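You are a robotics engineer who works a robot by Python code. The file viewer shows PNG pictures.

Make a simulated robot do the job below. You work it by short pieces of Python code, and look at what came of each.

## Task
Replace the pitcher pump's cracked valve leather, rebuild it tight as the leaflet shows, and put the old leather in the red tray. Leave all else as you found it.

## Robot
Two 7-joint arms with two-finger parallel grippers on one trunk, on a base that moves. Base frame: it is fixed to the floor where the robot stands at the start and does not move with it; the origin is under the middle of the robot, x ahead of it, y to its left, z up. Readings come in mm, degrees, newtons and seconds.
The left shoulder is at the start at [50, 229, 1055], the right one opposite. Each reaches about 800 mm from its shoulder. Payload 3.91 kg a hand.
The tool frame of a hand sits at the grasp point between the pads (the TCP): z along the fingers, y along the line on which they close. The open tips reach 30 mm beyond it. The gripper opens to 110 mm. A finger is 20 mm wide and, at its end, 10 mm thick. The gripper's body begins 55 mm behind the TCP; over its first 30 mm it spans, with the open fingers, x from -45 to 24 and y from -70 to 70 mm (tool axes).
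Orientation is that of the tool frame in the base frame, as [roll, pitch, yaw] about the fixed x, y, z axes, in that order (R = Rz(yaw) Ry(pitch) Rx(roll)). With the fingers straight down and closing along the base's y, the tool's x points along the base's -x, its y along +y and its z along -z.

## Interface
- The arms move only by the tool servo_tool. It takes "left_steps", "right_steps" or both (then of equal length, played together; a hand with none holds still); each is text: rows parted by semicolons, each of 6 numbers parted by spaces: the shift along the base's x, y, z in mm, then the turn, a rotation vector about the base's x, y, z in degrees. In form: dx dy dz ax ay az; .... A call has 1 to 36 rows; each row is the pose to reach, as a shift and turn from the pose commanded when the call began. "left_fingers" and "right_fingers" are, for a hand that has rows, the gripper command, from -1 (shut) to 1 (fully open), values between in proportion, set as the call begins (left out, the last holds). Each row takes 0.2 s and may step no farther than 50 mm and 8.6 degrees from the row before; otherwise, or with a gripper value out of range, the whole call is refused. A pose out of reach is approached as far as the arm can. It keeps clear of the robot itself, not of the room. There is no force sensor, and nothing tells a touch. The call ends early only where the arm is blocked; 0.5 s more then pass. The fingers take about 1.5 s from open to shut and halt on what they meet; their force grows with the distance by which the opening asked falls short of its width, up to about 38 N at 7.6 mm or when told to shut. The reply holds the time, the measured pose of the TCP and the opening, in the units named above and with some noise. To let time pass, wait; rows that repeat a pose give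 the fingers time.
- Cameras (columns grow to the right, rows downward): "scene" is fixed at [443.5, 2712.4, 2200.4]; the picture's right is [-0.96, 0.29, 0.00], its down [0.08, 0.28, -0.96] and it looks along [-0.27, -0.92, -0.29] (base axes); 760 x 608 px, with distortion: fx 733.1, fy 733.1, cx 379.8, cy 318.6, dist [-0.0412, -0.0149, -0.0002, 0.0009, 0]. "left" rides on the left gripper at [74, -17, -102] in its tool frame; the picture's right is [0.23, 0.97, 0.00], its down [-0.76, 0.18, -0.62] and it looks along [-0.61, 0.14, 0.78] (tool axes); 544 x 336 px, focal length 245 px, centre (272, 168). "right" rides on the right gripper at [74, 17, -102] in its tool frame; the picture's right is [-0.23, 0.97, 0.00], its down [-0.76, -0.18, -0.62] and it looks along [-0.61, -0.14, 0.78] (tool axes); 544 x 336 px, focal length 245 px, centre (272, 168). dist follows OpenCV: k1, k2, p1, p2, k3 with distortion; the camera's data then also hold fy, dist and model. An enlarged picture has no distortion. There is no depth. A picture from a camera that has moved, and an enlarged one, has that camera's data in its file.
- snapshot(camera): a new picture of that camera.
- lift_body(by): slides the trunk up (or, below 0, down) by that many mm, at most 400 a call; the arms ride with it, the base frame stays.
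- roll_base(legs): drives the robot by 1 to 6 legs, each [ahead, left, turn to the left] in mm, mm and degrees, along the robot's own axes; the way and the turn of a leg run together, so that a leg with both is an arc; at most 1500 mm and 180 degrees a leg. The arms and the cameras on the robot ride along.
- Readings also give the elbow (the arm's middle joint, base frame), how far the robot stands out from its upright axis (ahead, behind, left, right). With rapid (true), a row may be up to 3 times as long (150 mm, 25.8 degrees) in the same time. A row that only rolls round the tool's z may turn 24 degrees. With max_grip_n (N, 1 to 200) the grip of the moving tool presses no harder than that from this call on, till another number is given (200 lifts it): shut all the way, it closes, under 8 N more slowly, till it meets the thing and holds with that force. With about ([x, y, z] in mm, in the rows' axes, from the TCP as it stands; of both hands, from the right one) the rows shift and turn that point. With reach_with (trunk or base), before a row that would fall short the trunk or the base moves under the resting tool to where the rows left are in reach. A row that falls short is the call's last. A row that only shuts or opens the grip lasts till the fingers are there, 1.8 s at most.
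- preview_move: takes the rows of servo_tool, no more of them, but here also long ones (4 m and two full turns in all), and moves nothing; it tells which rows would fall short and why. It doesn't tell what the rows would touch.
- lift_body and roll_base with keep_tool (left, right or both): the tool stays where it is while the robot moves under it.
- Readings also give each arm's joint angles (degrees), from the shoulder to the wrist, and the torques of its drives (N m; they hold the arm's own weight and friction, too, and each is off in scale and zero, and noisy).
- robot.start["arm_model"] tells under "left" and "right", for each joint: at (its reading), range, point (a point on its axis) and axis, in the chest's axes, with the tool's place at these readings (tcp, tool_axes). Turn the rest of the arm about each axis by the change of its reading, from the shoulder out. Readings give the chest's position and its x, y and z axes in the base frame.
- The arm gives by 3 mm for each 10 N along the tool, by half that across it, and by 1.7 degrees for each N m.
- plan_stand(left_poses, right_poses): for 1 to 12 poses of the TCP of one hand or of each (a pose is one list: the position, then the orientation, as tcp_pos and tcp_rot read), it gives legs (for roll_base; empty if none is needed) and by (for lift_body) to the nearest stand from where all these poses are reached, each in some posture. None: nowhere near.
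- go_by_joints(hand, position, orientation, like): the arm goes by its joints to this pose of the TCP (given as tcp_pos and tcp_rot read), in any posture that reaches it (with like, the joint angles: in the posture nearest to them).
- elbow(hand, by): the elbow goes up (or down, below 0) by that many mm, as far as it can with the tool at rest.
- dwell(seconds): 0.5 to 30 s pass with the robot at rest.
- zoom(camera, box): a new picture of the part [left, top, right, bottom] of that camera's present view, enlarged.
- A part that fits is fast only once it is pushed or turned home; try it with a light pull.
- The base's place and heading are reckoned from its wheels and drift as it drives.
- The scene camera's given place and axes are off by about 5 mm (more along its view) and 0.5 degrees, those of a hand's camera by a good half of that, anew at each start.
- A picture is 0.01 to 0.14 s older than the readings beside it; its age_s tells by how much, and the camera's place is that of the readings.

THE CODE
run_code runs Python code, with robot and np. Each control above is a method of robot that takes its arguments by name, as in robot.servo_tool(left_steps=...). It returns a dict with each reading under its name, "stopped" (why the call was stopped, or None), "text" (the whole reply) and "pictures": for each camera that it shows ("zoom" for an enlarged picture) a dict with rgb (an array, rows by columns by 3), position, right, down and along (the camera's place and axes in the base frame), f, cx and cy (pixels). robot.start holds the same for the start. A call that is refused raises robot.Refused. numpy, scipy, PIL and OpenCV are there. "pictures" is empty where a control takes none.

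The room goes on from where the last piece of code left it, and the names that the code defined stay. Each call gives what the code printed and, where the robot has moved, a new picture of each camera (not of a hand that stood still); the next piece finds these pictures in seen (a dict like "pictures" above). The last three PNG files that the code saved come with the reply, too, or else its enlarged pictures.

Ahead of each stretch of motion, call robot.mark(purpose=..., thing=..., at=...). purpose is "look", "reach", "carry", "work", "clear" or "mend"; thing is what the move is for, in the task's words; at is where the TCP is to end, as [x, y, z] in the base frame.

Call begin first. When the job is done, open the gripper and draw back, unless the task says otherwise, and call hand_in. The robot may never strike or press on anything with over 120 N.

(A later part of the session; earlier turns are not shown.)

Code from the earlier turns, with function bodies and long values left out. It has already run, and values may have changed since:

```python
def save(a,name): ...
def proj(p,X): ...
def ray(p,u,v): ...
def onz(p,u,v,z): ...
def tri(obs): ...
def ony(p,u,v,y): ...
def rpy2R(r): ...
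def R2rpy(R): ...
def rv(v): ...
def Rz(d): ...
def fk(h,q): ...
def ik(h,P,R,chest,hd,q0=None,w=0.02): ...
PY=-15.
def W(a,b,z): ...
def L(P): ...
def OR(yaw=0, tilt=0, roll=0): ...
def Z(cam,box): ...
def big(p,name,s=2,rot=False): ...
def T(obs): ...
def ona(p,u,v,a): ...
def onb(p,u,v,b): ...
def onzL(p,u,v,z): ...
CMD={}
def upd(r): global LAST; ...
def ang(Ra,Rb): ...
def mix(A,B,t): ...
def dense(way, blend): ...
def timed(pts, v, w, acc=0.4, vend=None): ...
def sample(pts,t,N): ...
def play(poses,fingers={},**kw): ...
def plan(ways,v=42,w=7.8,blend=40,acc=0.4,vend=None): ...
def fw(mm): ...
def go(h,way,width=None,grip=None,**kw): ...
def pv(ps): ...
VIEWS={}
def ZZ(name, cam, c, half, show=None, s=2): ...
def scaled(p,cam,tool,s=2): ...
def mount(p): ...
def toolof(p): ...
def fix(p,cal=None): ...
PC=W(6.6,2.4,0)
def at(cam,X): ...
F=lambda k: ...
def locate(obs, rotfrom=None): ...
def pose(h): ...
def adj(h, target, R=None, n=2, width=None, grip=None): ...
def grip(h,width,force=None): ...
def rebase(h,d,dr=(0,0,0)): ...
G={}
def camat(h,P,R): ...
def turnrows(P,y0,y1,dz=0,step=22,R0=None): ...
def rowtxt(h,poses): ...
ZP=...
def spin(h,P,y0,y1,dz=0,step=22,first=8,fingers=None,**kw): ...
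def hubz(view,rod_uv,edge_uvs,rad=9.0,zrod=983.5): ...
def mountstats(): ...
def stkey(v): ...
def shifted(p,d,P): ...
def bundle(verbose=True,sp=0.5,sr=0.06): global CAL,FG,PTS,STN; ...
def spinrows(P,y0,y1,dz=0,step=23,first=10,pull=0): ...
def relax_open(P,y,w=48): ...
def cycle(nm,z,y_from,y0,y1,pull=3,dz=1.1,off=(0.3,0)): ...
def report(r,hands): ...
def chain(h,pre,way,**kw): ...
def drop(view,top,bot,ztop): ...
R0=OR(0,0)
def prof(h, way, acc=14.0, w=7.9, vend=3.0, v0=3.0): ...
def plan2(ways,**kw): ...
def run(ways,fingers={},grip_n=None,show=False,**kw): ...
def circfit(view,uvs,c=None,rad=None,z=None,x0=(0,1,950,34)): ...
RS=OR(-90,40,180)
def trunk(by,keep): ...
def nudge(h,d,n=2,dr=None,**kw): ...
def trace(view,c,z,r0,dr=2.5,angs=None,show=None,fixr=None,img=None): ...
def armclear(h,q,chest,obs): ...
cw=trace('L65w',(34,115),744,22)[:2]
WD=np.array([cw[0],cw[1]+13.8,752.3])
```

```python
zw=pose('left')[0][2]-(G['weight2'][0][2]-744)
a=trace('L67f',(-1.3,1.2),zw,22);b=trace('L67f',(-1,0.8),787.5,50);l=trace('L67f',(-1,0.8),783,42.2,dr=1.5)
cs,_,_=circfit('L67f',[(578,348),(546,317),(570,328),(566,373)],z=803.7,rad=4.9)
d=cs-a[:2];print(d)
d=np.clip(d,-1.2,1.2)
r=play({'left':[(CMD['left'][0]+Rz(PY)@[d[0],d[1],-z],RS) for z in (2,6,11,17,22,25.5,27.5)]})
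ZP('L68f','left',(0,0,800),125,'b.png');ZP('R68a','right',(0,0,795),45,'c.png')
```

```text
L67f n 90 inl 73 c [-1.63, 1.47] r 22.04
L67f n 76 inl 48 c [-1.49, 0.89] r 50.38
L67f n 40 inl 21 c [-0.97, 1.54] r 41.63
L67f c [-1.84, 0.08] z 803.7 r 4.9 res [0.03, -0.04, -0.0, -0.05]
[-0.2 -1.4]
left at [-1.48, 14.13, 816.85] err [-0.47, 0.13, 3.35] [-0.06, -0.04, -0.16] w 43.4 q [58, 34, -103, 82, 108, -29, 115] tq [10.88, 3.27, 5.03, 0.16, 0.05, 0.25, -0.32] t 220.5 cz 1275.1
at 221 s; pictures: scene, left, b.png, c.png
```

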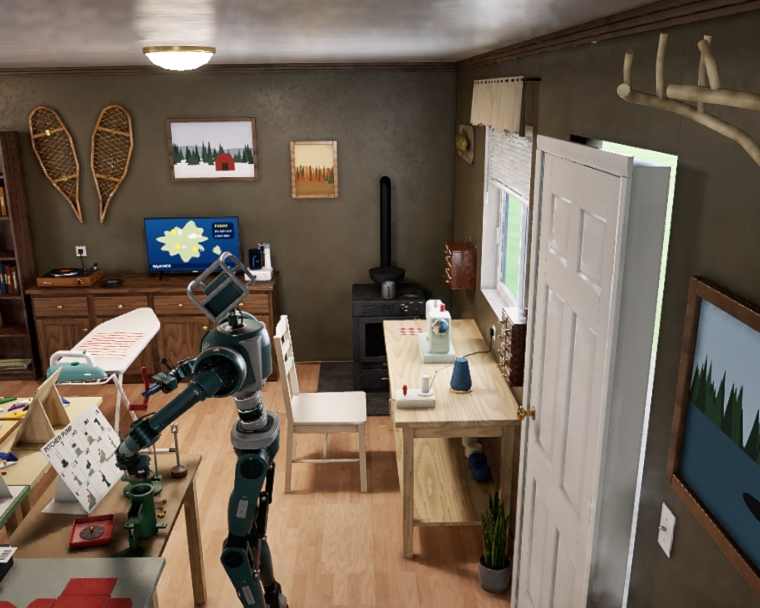

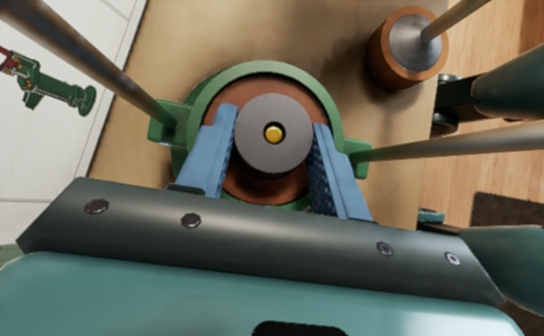

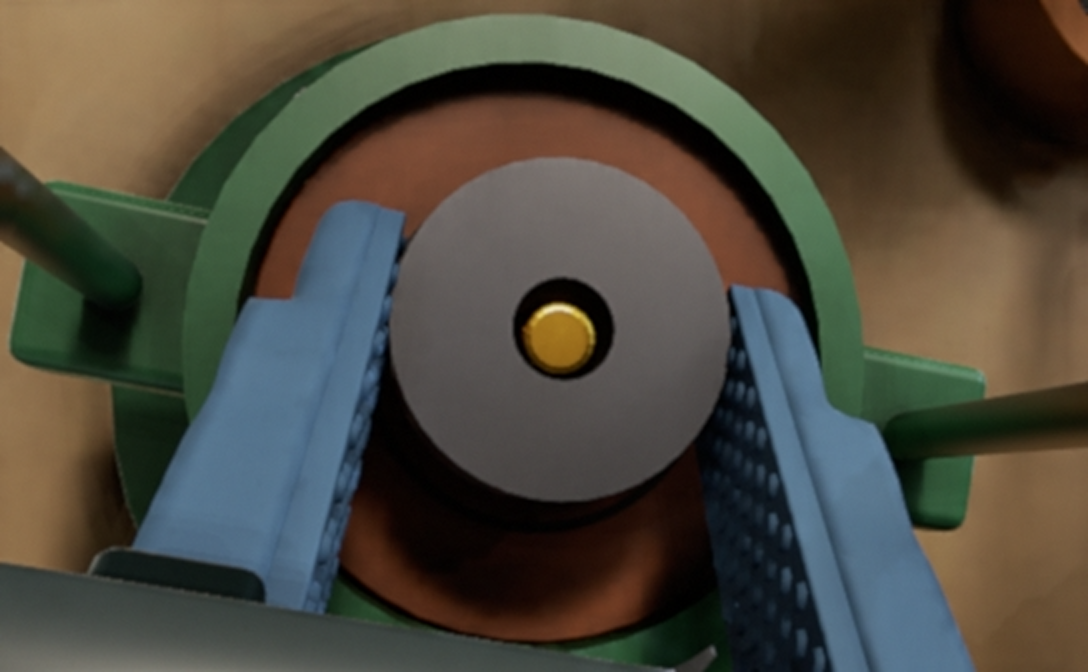

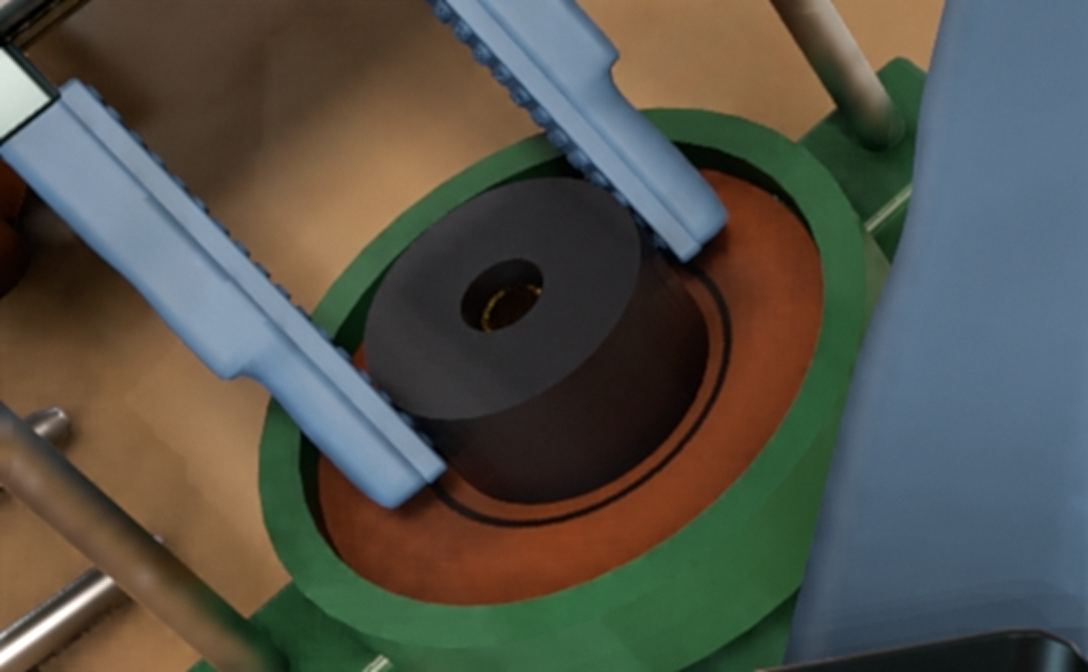

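```python
robot.mark(purpose='clear',thing='valve weight',at=W(0,85,890).round(0).tolist())
r=play({'left':[(CMD['left'][0]+[0,0,2.5],RS)]*3},{'left':fw(58)})
r=run({'left':[(W(-0.7,32,850),RS,22,14),(W(0,70,885),RS,30,0)]},acc=10,vend=25)
robot.mark(purpose='reach',thing='pump barrel',at=W(-92,290,902).round(0).tolist())
BD=np.array([-91.6,289.9,902.3])
r=run({'left':[(W(-10,150,975),mix((0*PC,R0),(0*PC,RS),0.65)[1],40,50),(W(BD[0],BD[1],975),R0,40,30),(W(*BD),R0,16,0)]},fingers={'left':100},v0=15)
ZZ('L69f','left',(272,105),170,'b.png');ZP('R69a','right',(0,0,795),45,'c.png')
for k,z in (('L44f',953.4),('L45f',953.4),('L49f',889),('L69f',889)):
    P=L(toolof(VIEWS[k])[0]);x=trace(k,P[:2],P[2]-13,42.3,dr=3);print('  tcp',P,'rel',x[:2]-P[:2])
```

```text
left at [-2.16, 13.51, 815.91] err [-1.15, -0.49, -0.09] [-0.18, 0.12, -0.25] w 58.2 q [58, 34, -102, 82, 108, -29, 115] tq [11.84, 3.11, 5.6, 1.59, 0.3, 0.31, -0.2] t 221.2 cz 1274.9
left at [-1.47, 71.0, 886.18] err [-1.47, 1.0, 1.18] [-0.16, 0.01, -0.2] w 58.2 q [66, 48, -102, 95, 110, -35, 116] tq [10.39, 2.82, 6.7, 0.99, 0.48, 0.15, -0.32] t 222.8 cz 1273.6
left at [-92.2, 290.09, 903.45] err [-0.6, 0.19, 1.15] [0.0, -0.12, -0.02] w 100.0 q [78, 75, -113, 118, 68, -61, 50] tq [6.43, 3.06, 5.39, 0.98, 0.04, 0.01, -0.19] t 226.7 cz 1274.0
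L44f n 88 inl 76 c [-0.76, 1.44] r 42.29
  tcp [  0.2   0.9 966.7] rel [-0.9  0.5]
L45f n 88 inl 70 c [-0.79, 1.53] r 42.46
  tcp [  0.3   1.3 966.3] rel [-1.   0.2]
L49f n 89 inl 69 c [-91.36, 289.62] r 42.4
  tcp [-92.1 289.9 901.1] rel [ 0.7 -0.2]
L69f n 88 inl 57 c [-92.6, 288.96] r 42.05
  tcp [-92.2 290.1 903.4] rel [-0.4 -1.1]
at 227 s; pictures: scene, left, b.png, c.png
```

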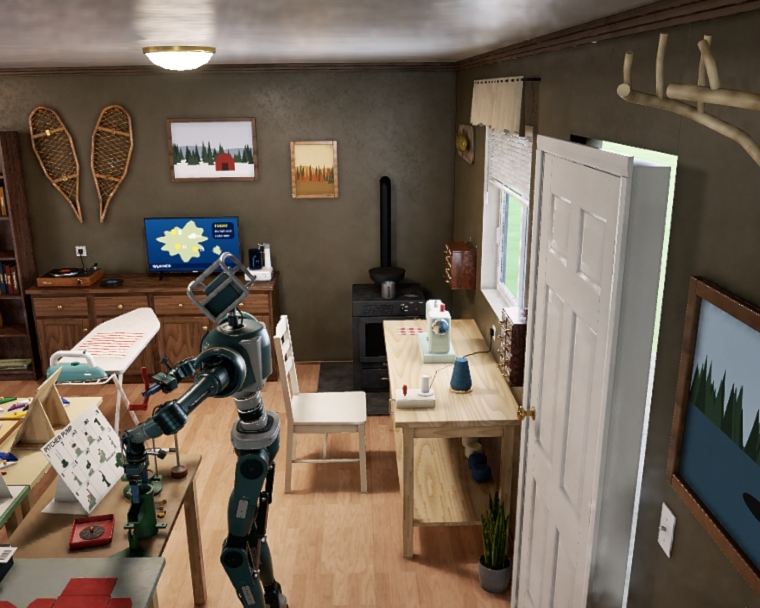

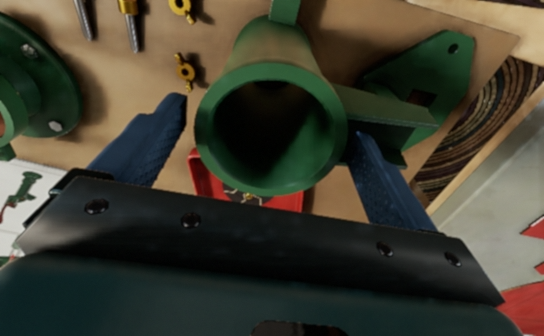

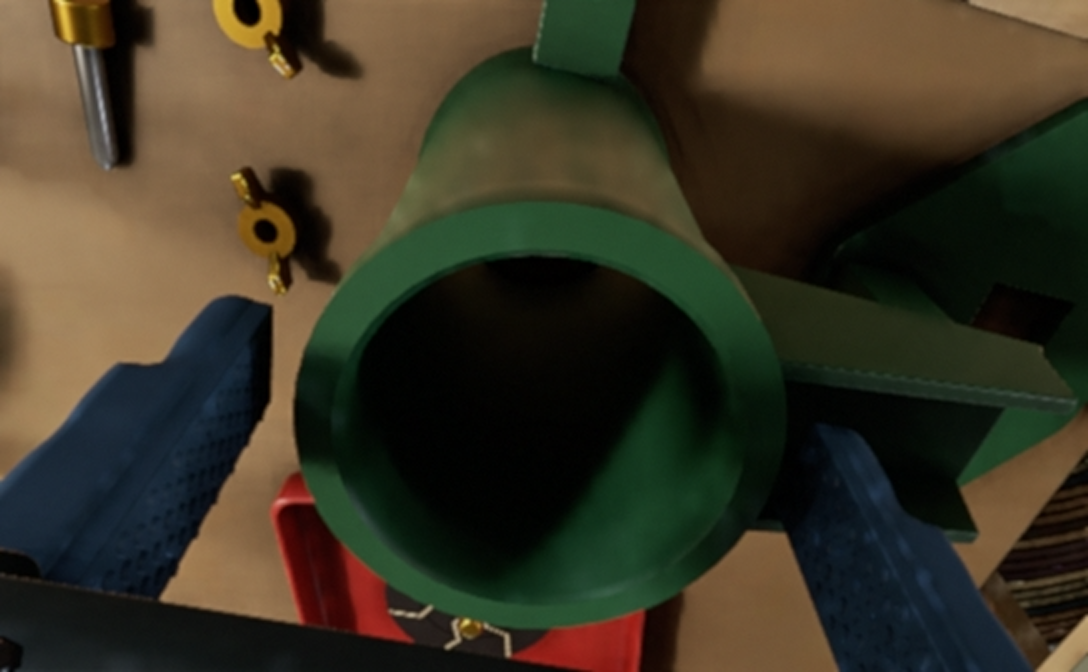

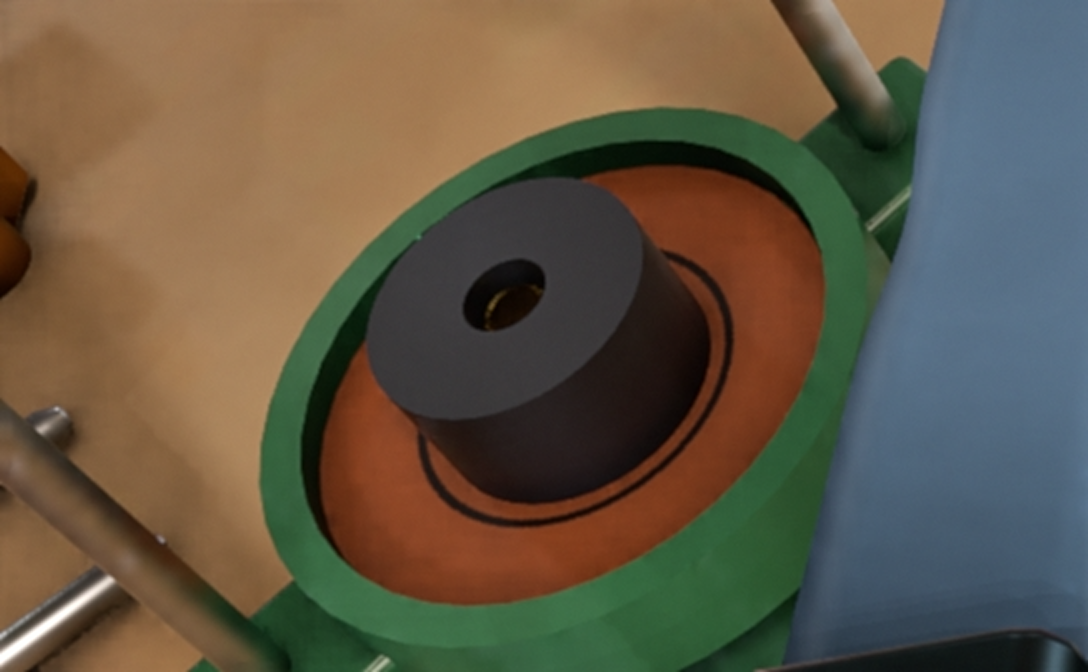

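```python
r=nudge('left',(0.9,-1.2,-1.0),n=1)
r=grip('left',0)
G['barrel2']=pose('left');ZZ('L70f','left',(272,105),170)
robot.mark(purpose='carry',thing='pump barrel',at=W(0,1.2,1152).round(0).tolist())
P0=CMD['left'][0];a0,b0,_=L(P0)
r=run({'left':[(W(a0,b0,1090),R0,34,70),(W(-0.3,110,1162),R0,36,40),(W(-0.3,1.2,1158),R0,30,0)]},acc=8)
ZP('R71a','right',(0,0,985),100,'a.png');ZZ('L71f','left',(272,105),170,'b.png');ZZ('S71','scene',(138,432),28,'c.png',s=1);ZZ('L71g','left',(285,15),45)
```

```text
left at [-90.51, 289.6, 901.98] err [0.19, 0.9, 0.68] [-0.08, -0.08, 0.07] w 100.0 q [78, 74, -113, 118, 69, -61, 50] tq [6.27, 3.06, 5.54, 0.56, 0.11, -0.14, -0.19] t 227.2 cz 1274.0
left at [-90.41, 289.39, 901.83] err [0.29, 0.69, 0.53] [-0.07, -0.04, 0.09] w 83.7 q [77, 74, -113, 118, 69, -61, 50] tq [7.02, 3.17, 5.59, 0.97, 0.07, 0.03, -0.25] t 228.3 cz 1274.0
left at [-0.13, 1.93, 1158.74] err [0.17, 0.73, 0.74] [0.02, 0.2, 0.02] w 83.7 q [102, 24, -91, 102, 102, -92, 77] tq [19.47, 1.83, 11.91, -2.95, 0.17, -0.22, -0.28] t 232.6 cz 1273.8
at 233 s; pictures: scene, left, a.png, b.png, c.png
```

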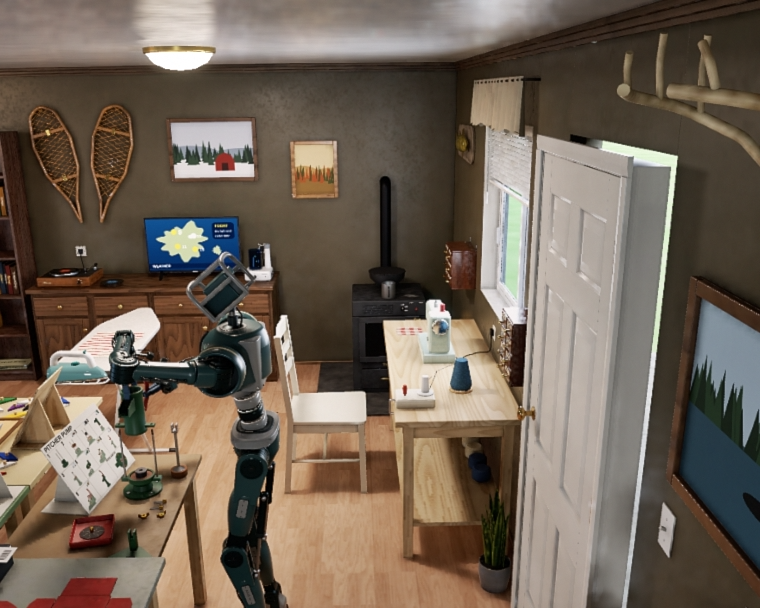

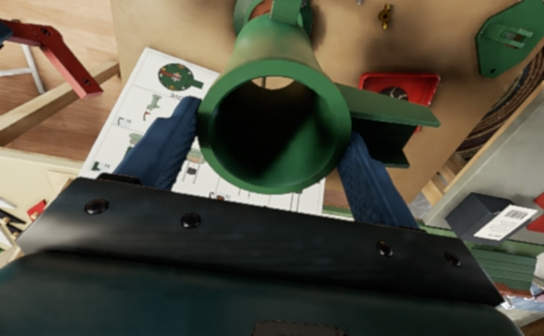

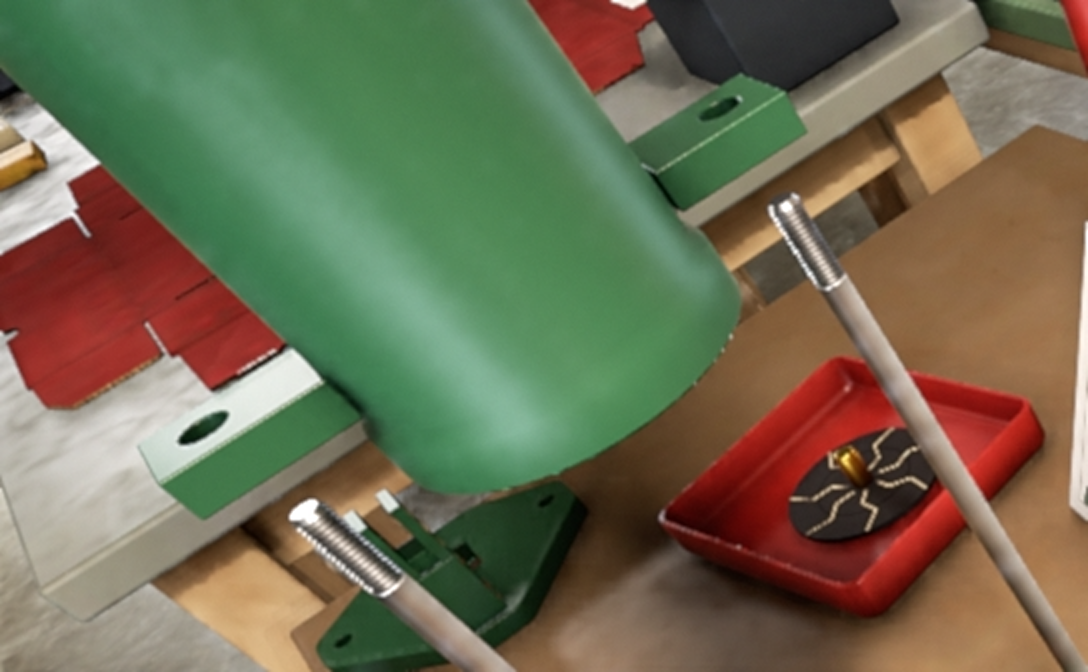

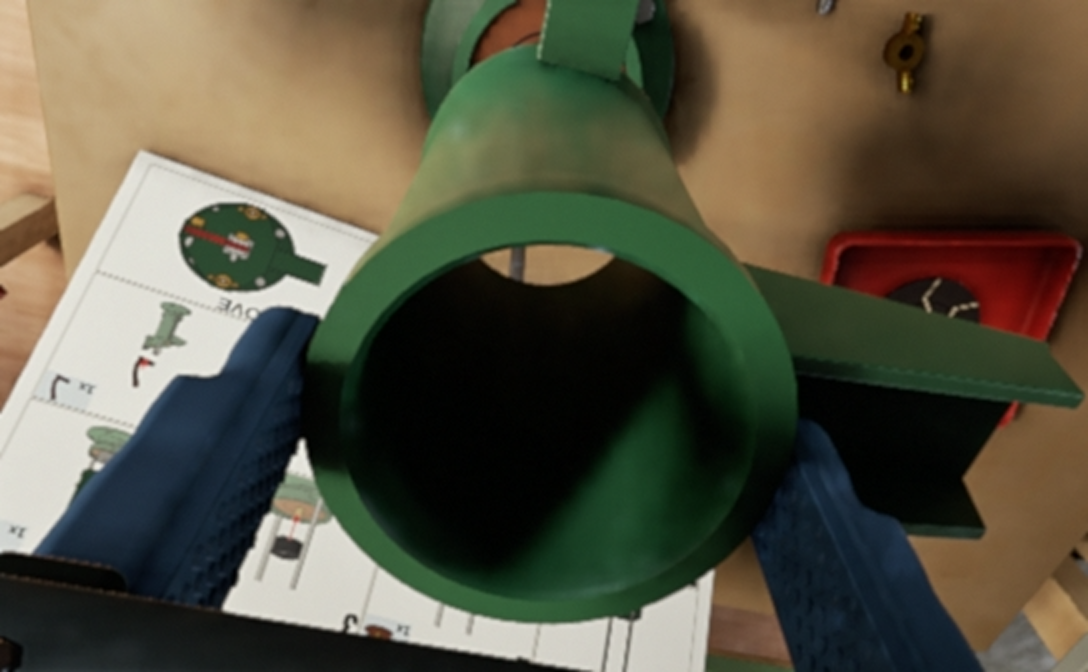

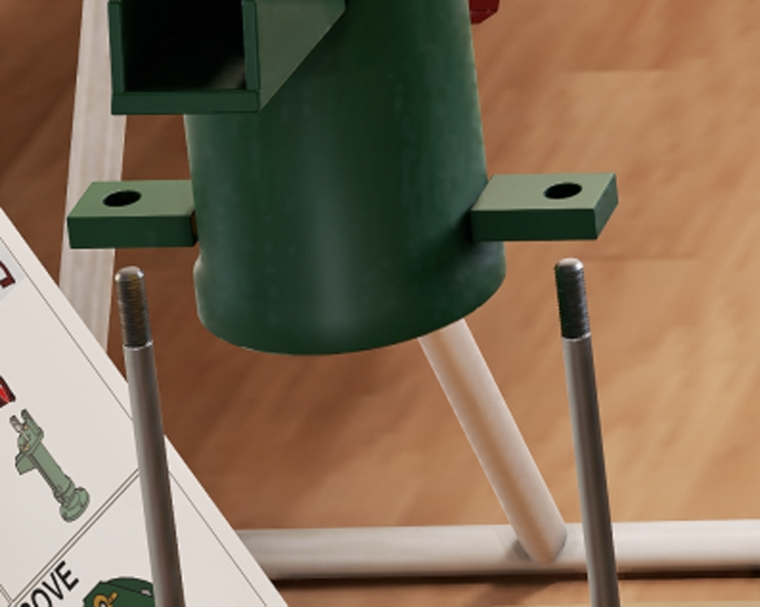

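```python
ROD={'N':np.array([-62.3,0.9,982.4]),'F':np.array([61.8,1.2,982.4])}
def rel(obs,ref):
    # obs: (view, pixel of the point, pixel of the reference point `ref`) -> the point, freed of each view's offset
    o=[]
    for v,uv,uvr in obs:
        p=F(v);d=proj(p,W(*ref))[0]-np.array(uvr);o.append((p,uv[0]+d[0],uv[1]+d[1]))
    X,e=tri(o);return L(X),e
for t,(Rv,Sv,hn,hf,rn,rf,shn,shf,srn,srf) in dict(then=('R47a','S47',(209,437),(718,118),(298,515),(779,210),(561,196),(120,203),(569,265),(129,273)),now=('R71a','S71',(203,427),(720,108),(304,511),(785,205),(562,190),(121,198),(569,264),(129,273))).items():
    a,e=rel([(Rv,hn,rn),(Sv,shn,srn)],ROD['N']);b,e2=rel([(Rv,hf,rf),(Sv,shf,srf)],ROD['F']);print(t,a-ROD['N'],b-ROD['F'],e,e2)
```

```text
then [ 0.3 -0.3 21.3] [-0.3  1.8 22.7] [array([ 0.5, -0.7]), array([ 0.3, -0. ])] [array([-0.1,  0.4]), array([-0.7, -0.3])]
now [-0.3  0.3 23.2] [-0.5  1.4 24.1] [array([ 0.5, -0.6]), array([ 0.2, -0. ])] [array([-0.2,  0.6]), array([-0.8, -0.4])]
at 233 s; pictures: none, as the robot has not moved
```

```python
robot.mark(purpose='work',thing='pump barrel',at=W(0,1.2,966).round(0).tolist())
RB_=Rz(-0.3)@R0;Pb=CMD['left'][0]+Rz(PY)@[0.4,-0.7,0]
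r=play({'left':[(Pb-[0,0,z],RB_) for z in (3,8,13,18,24,31)]})
ZP('R72a','right',(0,0,975),100,'a.png');ZZ('S72','scene',(138,436),28,'c.png',s=1)
```

```text
left at [0.13, 0.88, 1126.34] err [0.03, 0.38, -0.66] [0.07, -0.01, -0.26] w 83.7 q [100, 24, -93, 102, 99, -89, 77] tq [19.16, 2.06, 12.33, -2.12, 0.05, -0.25, -0.22] t 234.7 cz 1272.5
at 235 s; pictures: scene, left, a.png, c.png
```

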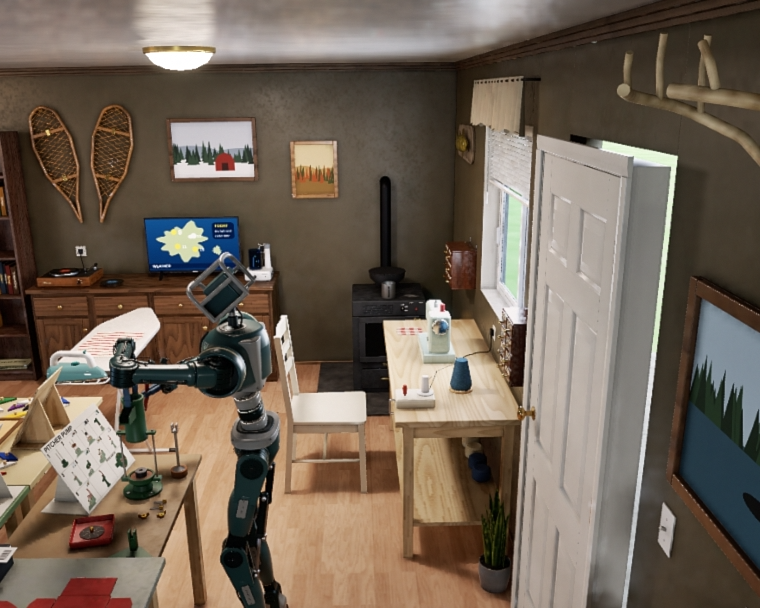

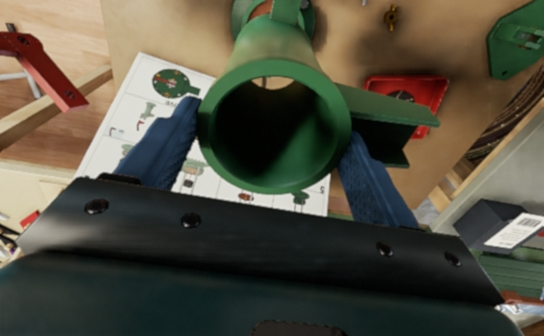

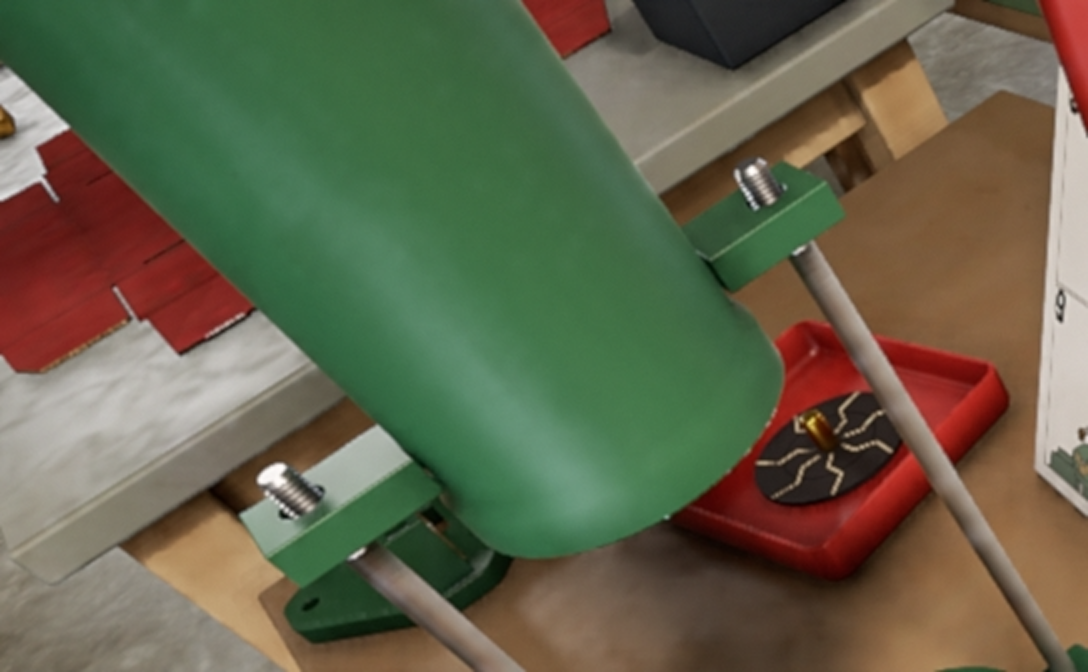

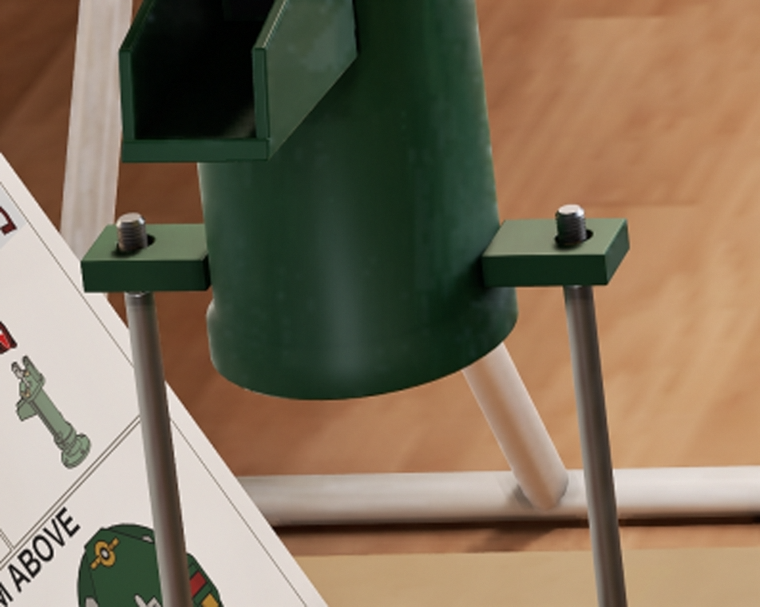

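```python
r=run({'left':[(W(0.2,0.8,974),RB_,20,0)]},acc=6)
ZP('R73a','right',(0,0,800),50,'a.png');ZZ('S73','scene',(141,468),28,'c.png',s=1);save(VIEWS['S45']['rgb'],'b.png')
```

```text
left at [0.91, 1.5, 974.98] err [0.71, 0.7, 0.98] [0.03, 0.02, -0.23] w 83.7 q [85, 22, -104, 99, 83, -75, 78] tq [19.65, 1.11, 11.95, 0.78, 0.04, -0.31, -0.19] t 237.6 cz 1277.1
at 238 s; pictures: scene, left, a.png, c.png, b.png
```

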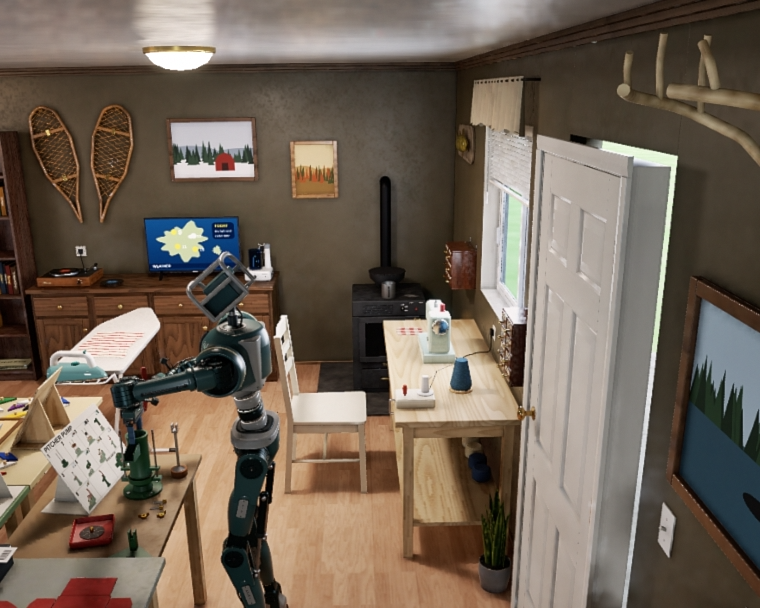

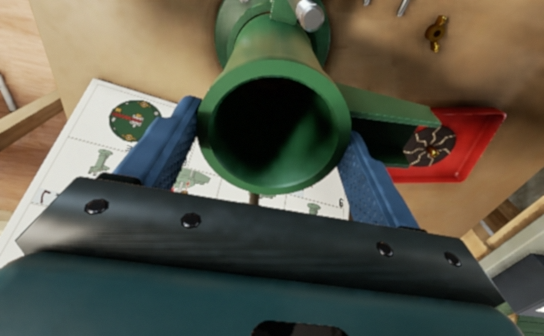

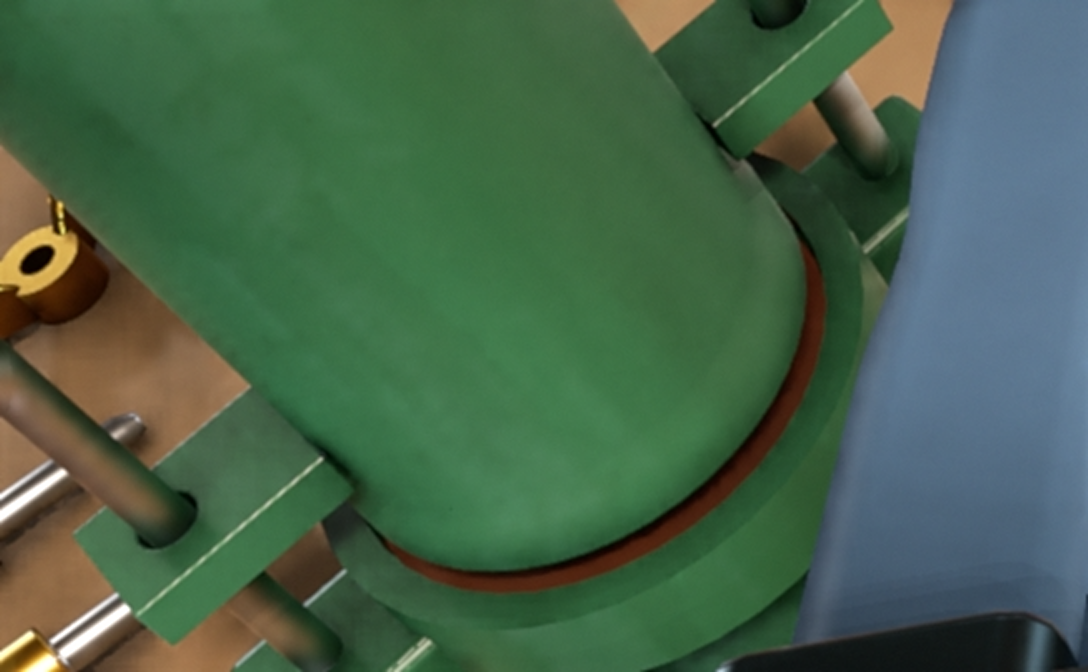

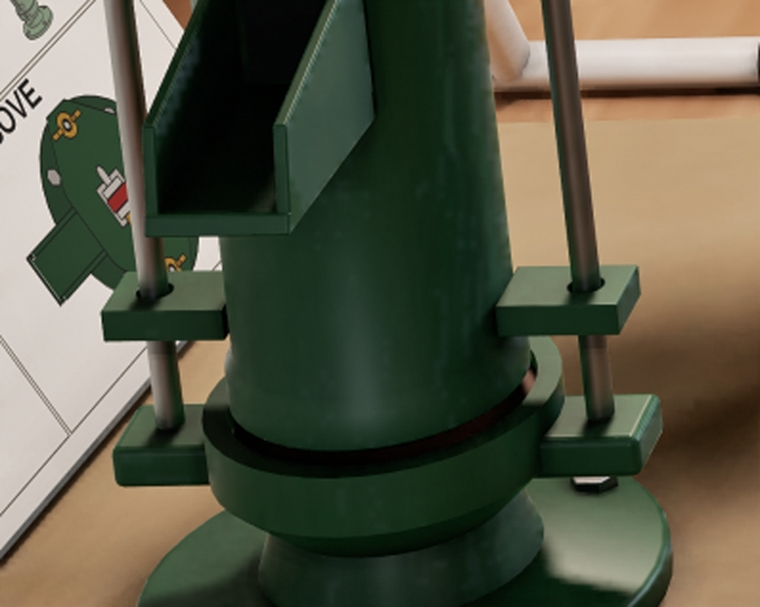

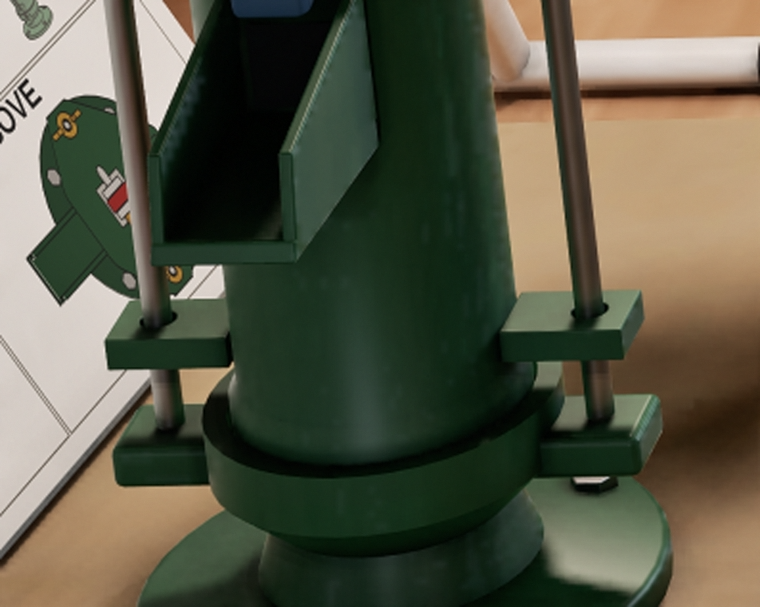

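```python
r=nudge('left',(-0.5,-0.3,-12),n=5)
ZZ('S74','scene',(141,468),28,'c.png',s=1);ZP('R74a','right',(0,0,830),80,'a.png');save(VIEWS['R45a']['rgb'],'b.png')
```

```text
left at [-0.4, 1.12, 965.45] err [-0.1, 0.62, 3.45] [0.19, 0.16, -0.13] w 83.7 q [84, 22, -105, 98, 82, -74, 78] tq [15.0, 0.4, 9.4, 0.54, 0.25, -0.09, -0.22] t 238.8 cz 1274.1
at 239 s; pictures: scene, left, c.png, a.png, b.png
```

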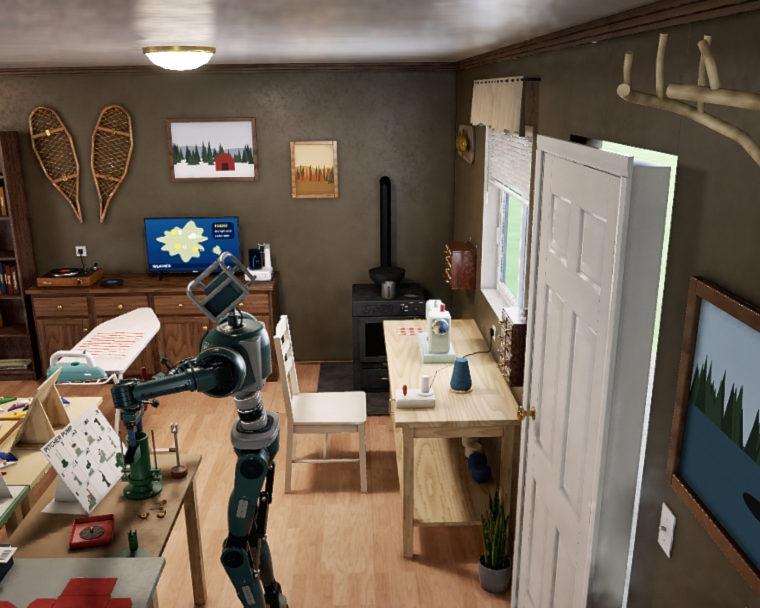

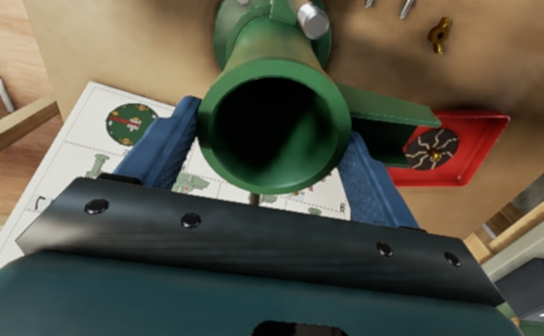

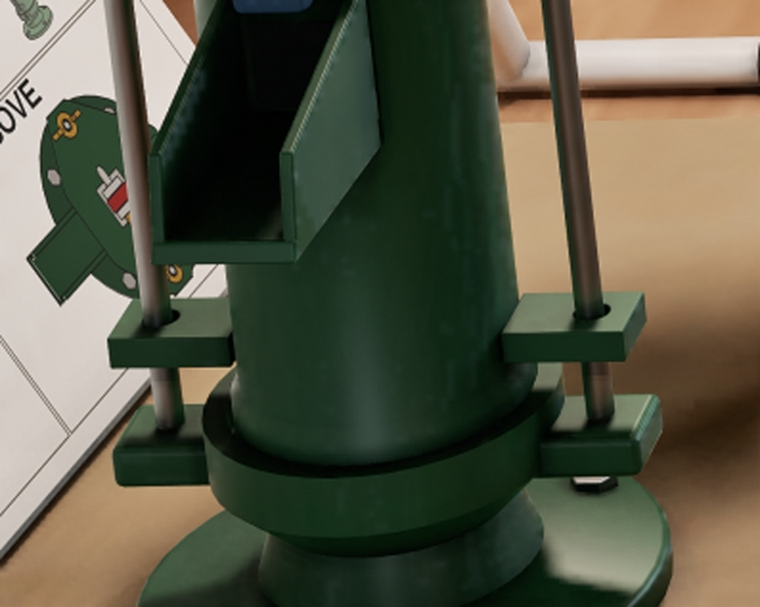

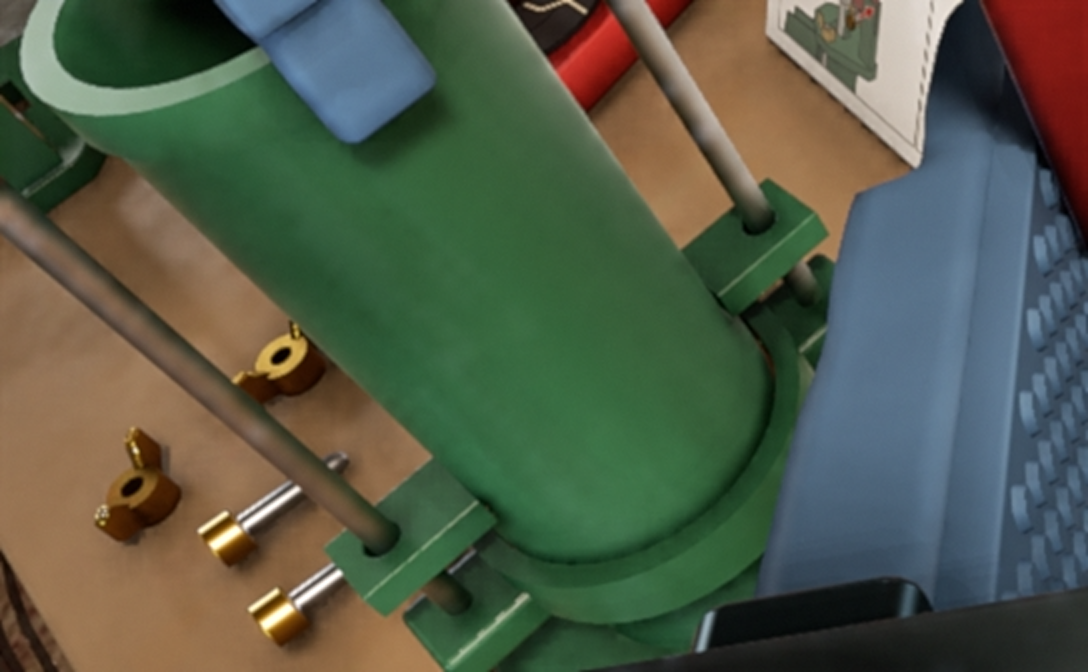

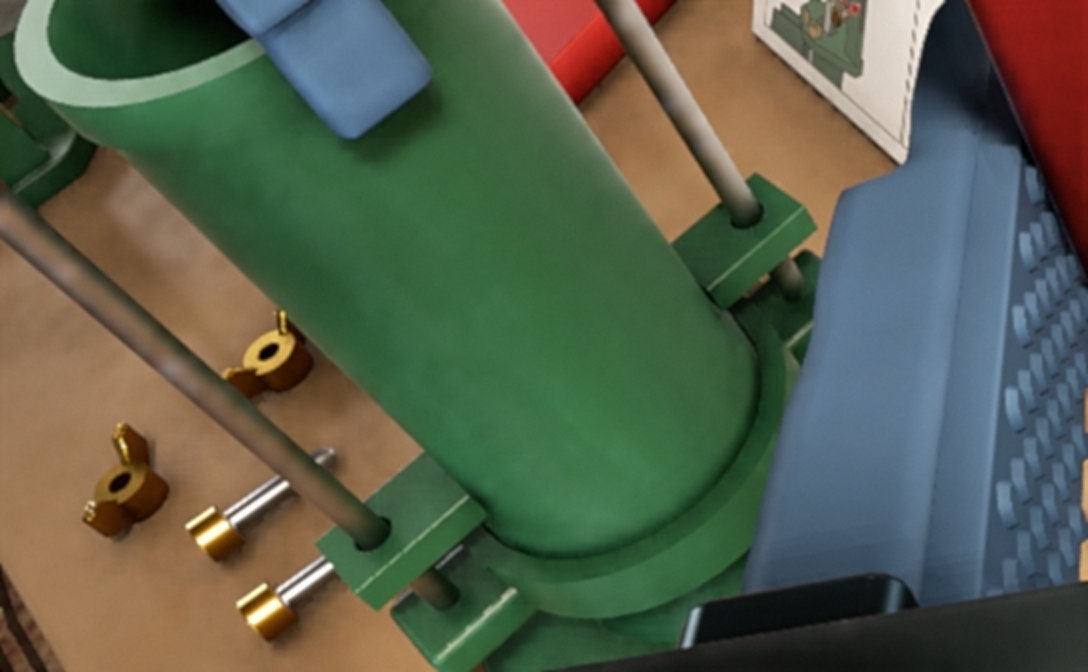

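```python
robot.mark(purpose='clear',thing='pump barrel',at=W(0,1,1040).round(0).tolist())
r=play({'left':[(CMD['left'][0]+[0,0,2.0],RB_)]*3},{'left':fw(100)})
ZZ('S75','scene',(141,468),28,'c.png',s=1);ZP('L75f','left',(0,0,950),170)
PD=np.array([-115.9,-112.6,947.5])
robot.mark(purpose='reach',thing='plunger',at=W(*PD).round(0).tolist())
r=run({'left':[(W(0,1,1042),R0,30,35),(W(PD[0],PD[1],1040),R0,38,40),(W(PD[0],PD[1],1005),R0,26,0)]},vend=16)
r=run({'left':[(W(*PD),R0,16,0)]},fingers={'left':40},v0=8,acc=6)
ZZ('L76f','left',(272,100),110,'b.png');save(VIEWS['L43f']['rgb'],'a.png')
trace('L75f',(-1,1.4),953.4,42.3,dr=3)
```

```text
left at [-0.41, 1.6, 965.26] err [-0.11, 1.1, 1.26] [0.13, 0.14, -0.23] w 100.0 q [84, 22, -105, 98, 82, -74, 78] tq [12.45, 1.42, 6.58, -0.34, 0.07, -0.03, -0.26] t 240.3 cz 1274.0
left at [-115.7, -112.73, 1005.88] err [0.2, -0.13, 0.88] [0.15, 0.13, -0.01] w 100.0 q [87, 3, -102, 106, 84, -79, 105] tq [11.13, 1.11, 6.65, 0.1, 0.01, 0.07, -0.28] t 242.7 cz 1275.7
left at [-115.89, -111.72, 947.45] err [0.01, 0.88, -0.05] [0.14, 0.31, -0.11] w 39.4 q [82, 2, -108, 102, 78, -74, 104] tq [11.11, 0.29, 6.52, 0.53, 0.03, 0.05, -0.23] t 244.2 cz 1276.8
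L75f n 88 inl 69 c [-1.3, 1.33] r 42.11
at 244 s; pictures: scene, left, c.png, b.png, a.png
```

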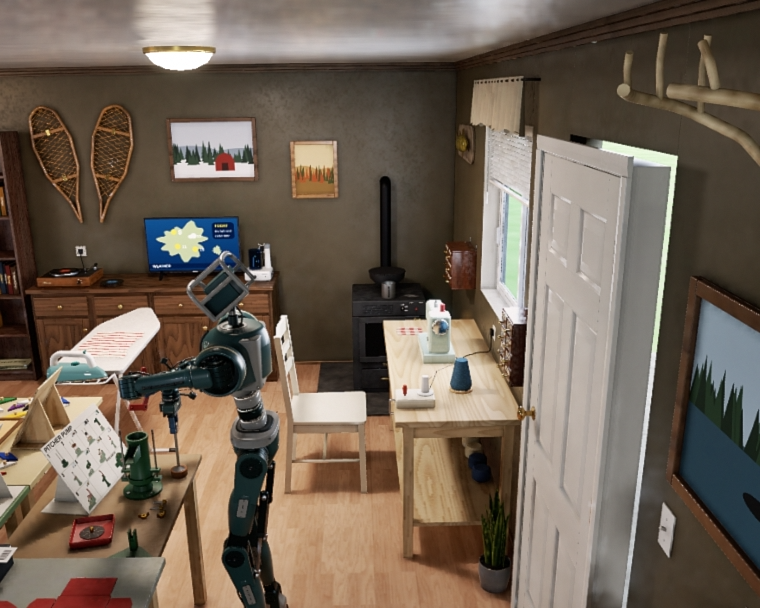

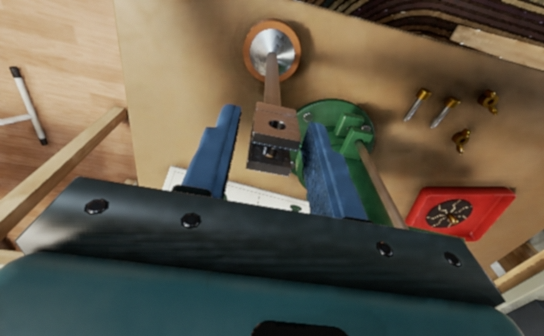

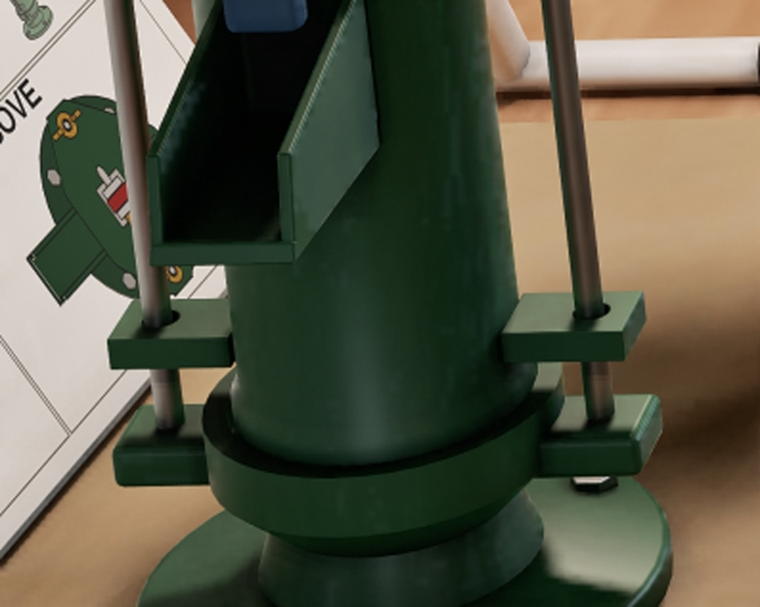

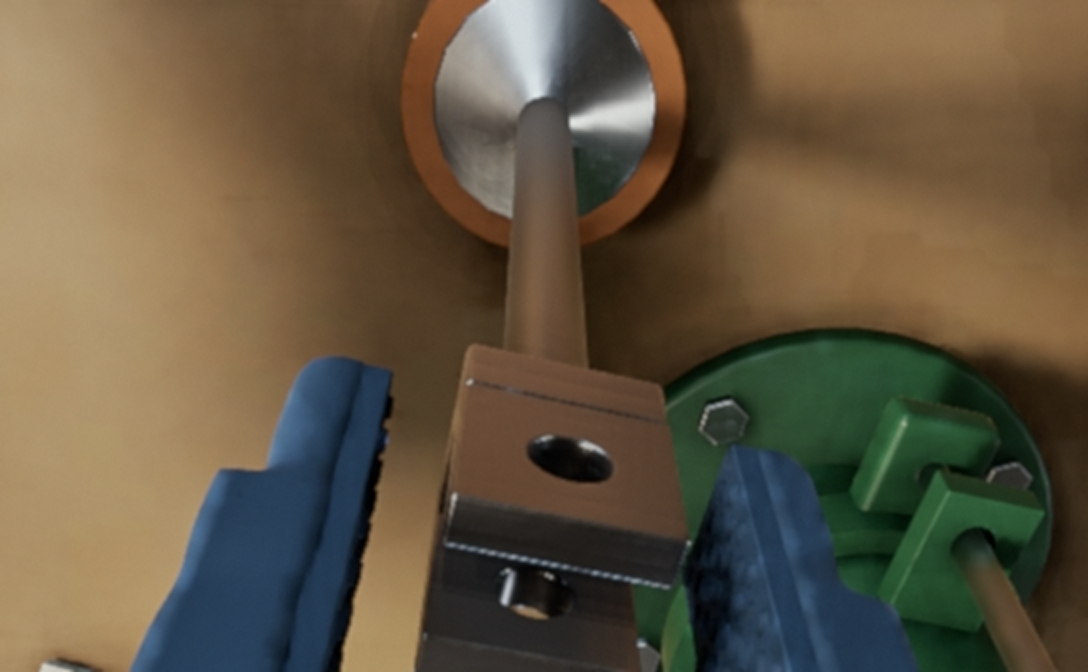

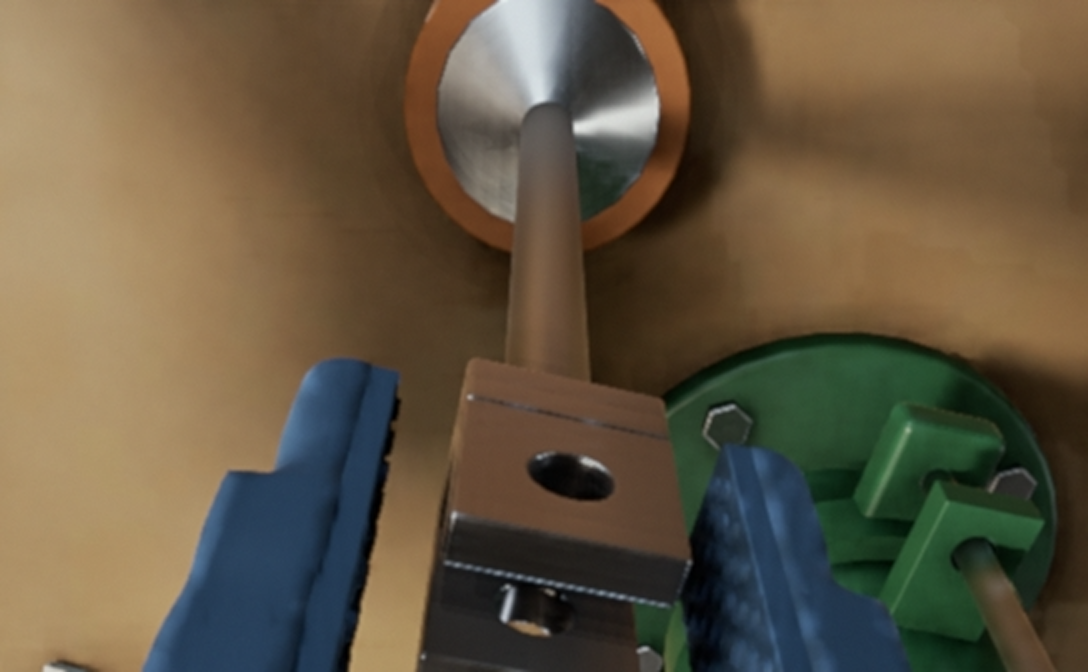

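```python
r=play({'left':[(CMD['left'][0]+Rz(PY)@[0,-0.7,0],R0)]*3},{'left':-1})
G['plunger2']=pose('left');ZZ('L77f','left',(272,80),110)
robot.mark(purpose='carry',thing='plunger',at=W(0,1.3,1036).round(0).tolist())
r=run({'left':[(W(PD[0],PD[1],1120),R0,38,50),(W(-50,-85,1224),R0,40,40),(W(0,1.3,1224),R0,36,15),(W(0,1.3,1186),R0,16,0)]},acc=11)
ZP('R78a','right',(0,0,975),70,'a.png');ZZ('L78f','left',(272,55),62,'b.png');ZZ('S78','scene',(138,432),25,'c.png',s=1)
```

```text
left at [-115.74, -112.06, 947.42] err [0.16, 1.24, -0.08] [0.04, 0.31, -0.11] w 23.8 q [82, 2, -108, 102, 78, -74, 104] tq [10.99, 1.33, 6.33, 0.78, 0.15, -0.2, -0.25] t 245.4 cz 1276.8
left at [0.58, 1.06, 1185.98] err [0.58, -0.24, -0.02] [0.14, 0.2, -0.01] w 23.8 q [101, 24, -84, 99, 102, -98, 77] tq [14.43, 1.25, 8.14, -2.2, 0.09, -0.12, -0.29] t 249.0 cz 1274.2
at 249 s; pictures: scene, left, a.png, b.png, c.png
```

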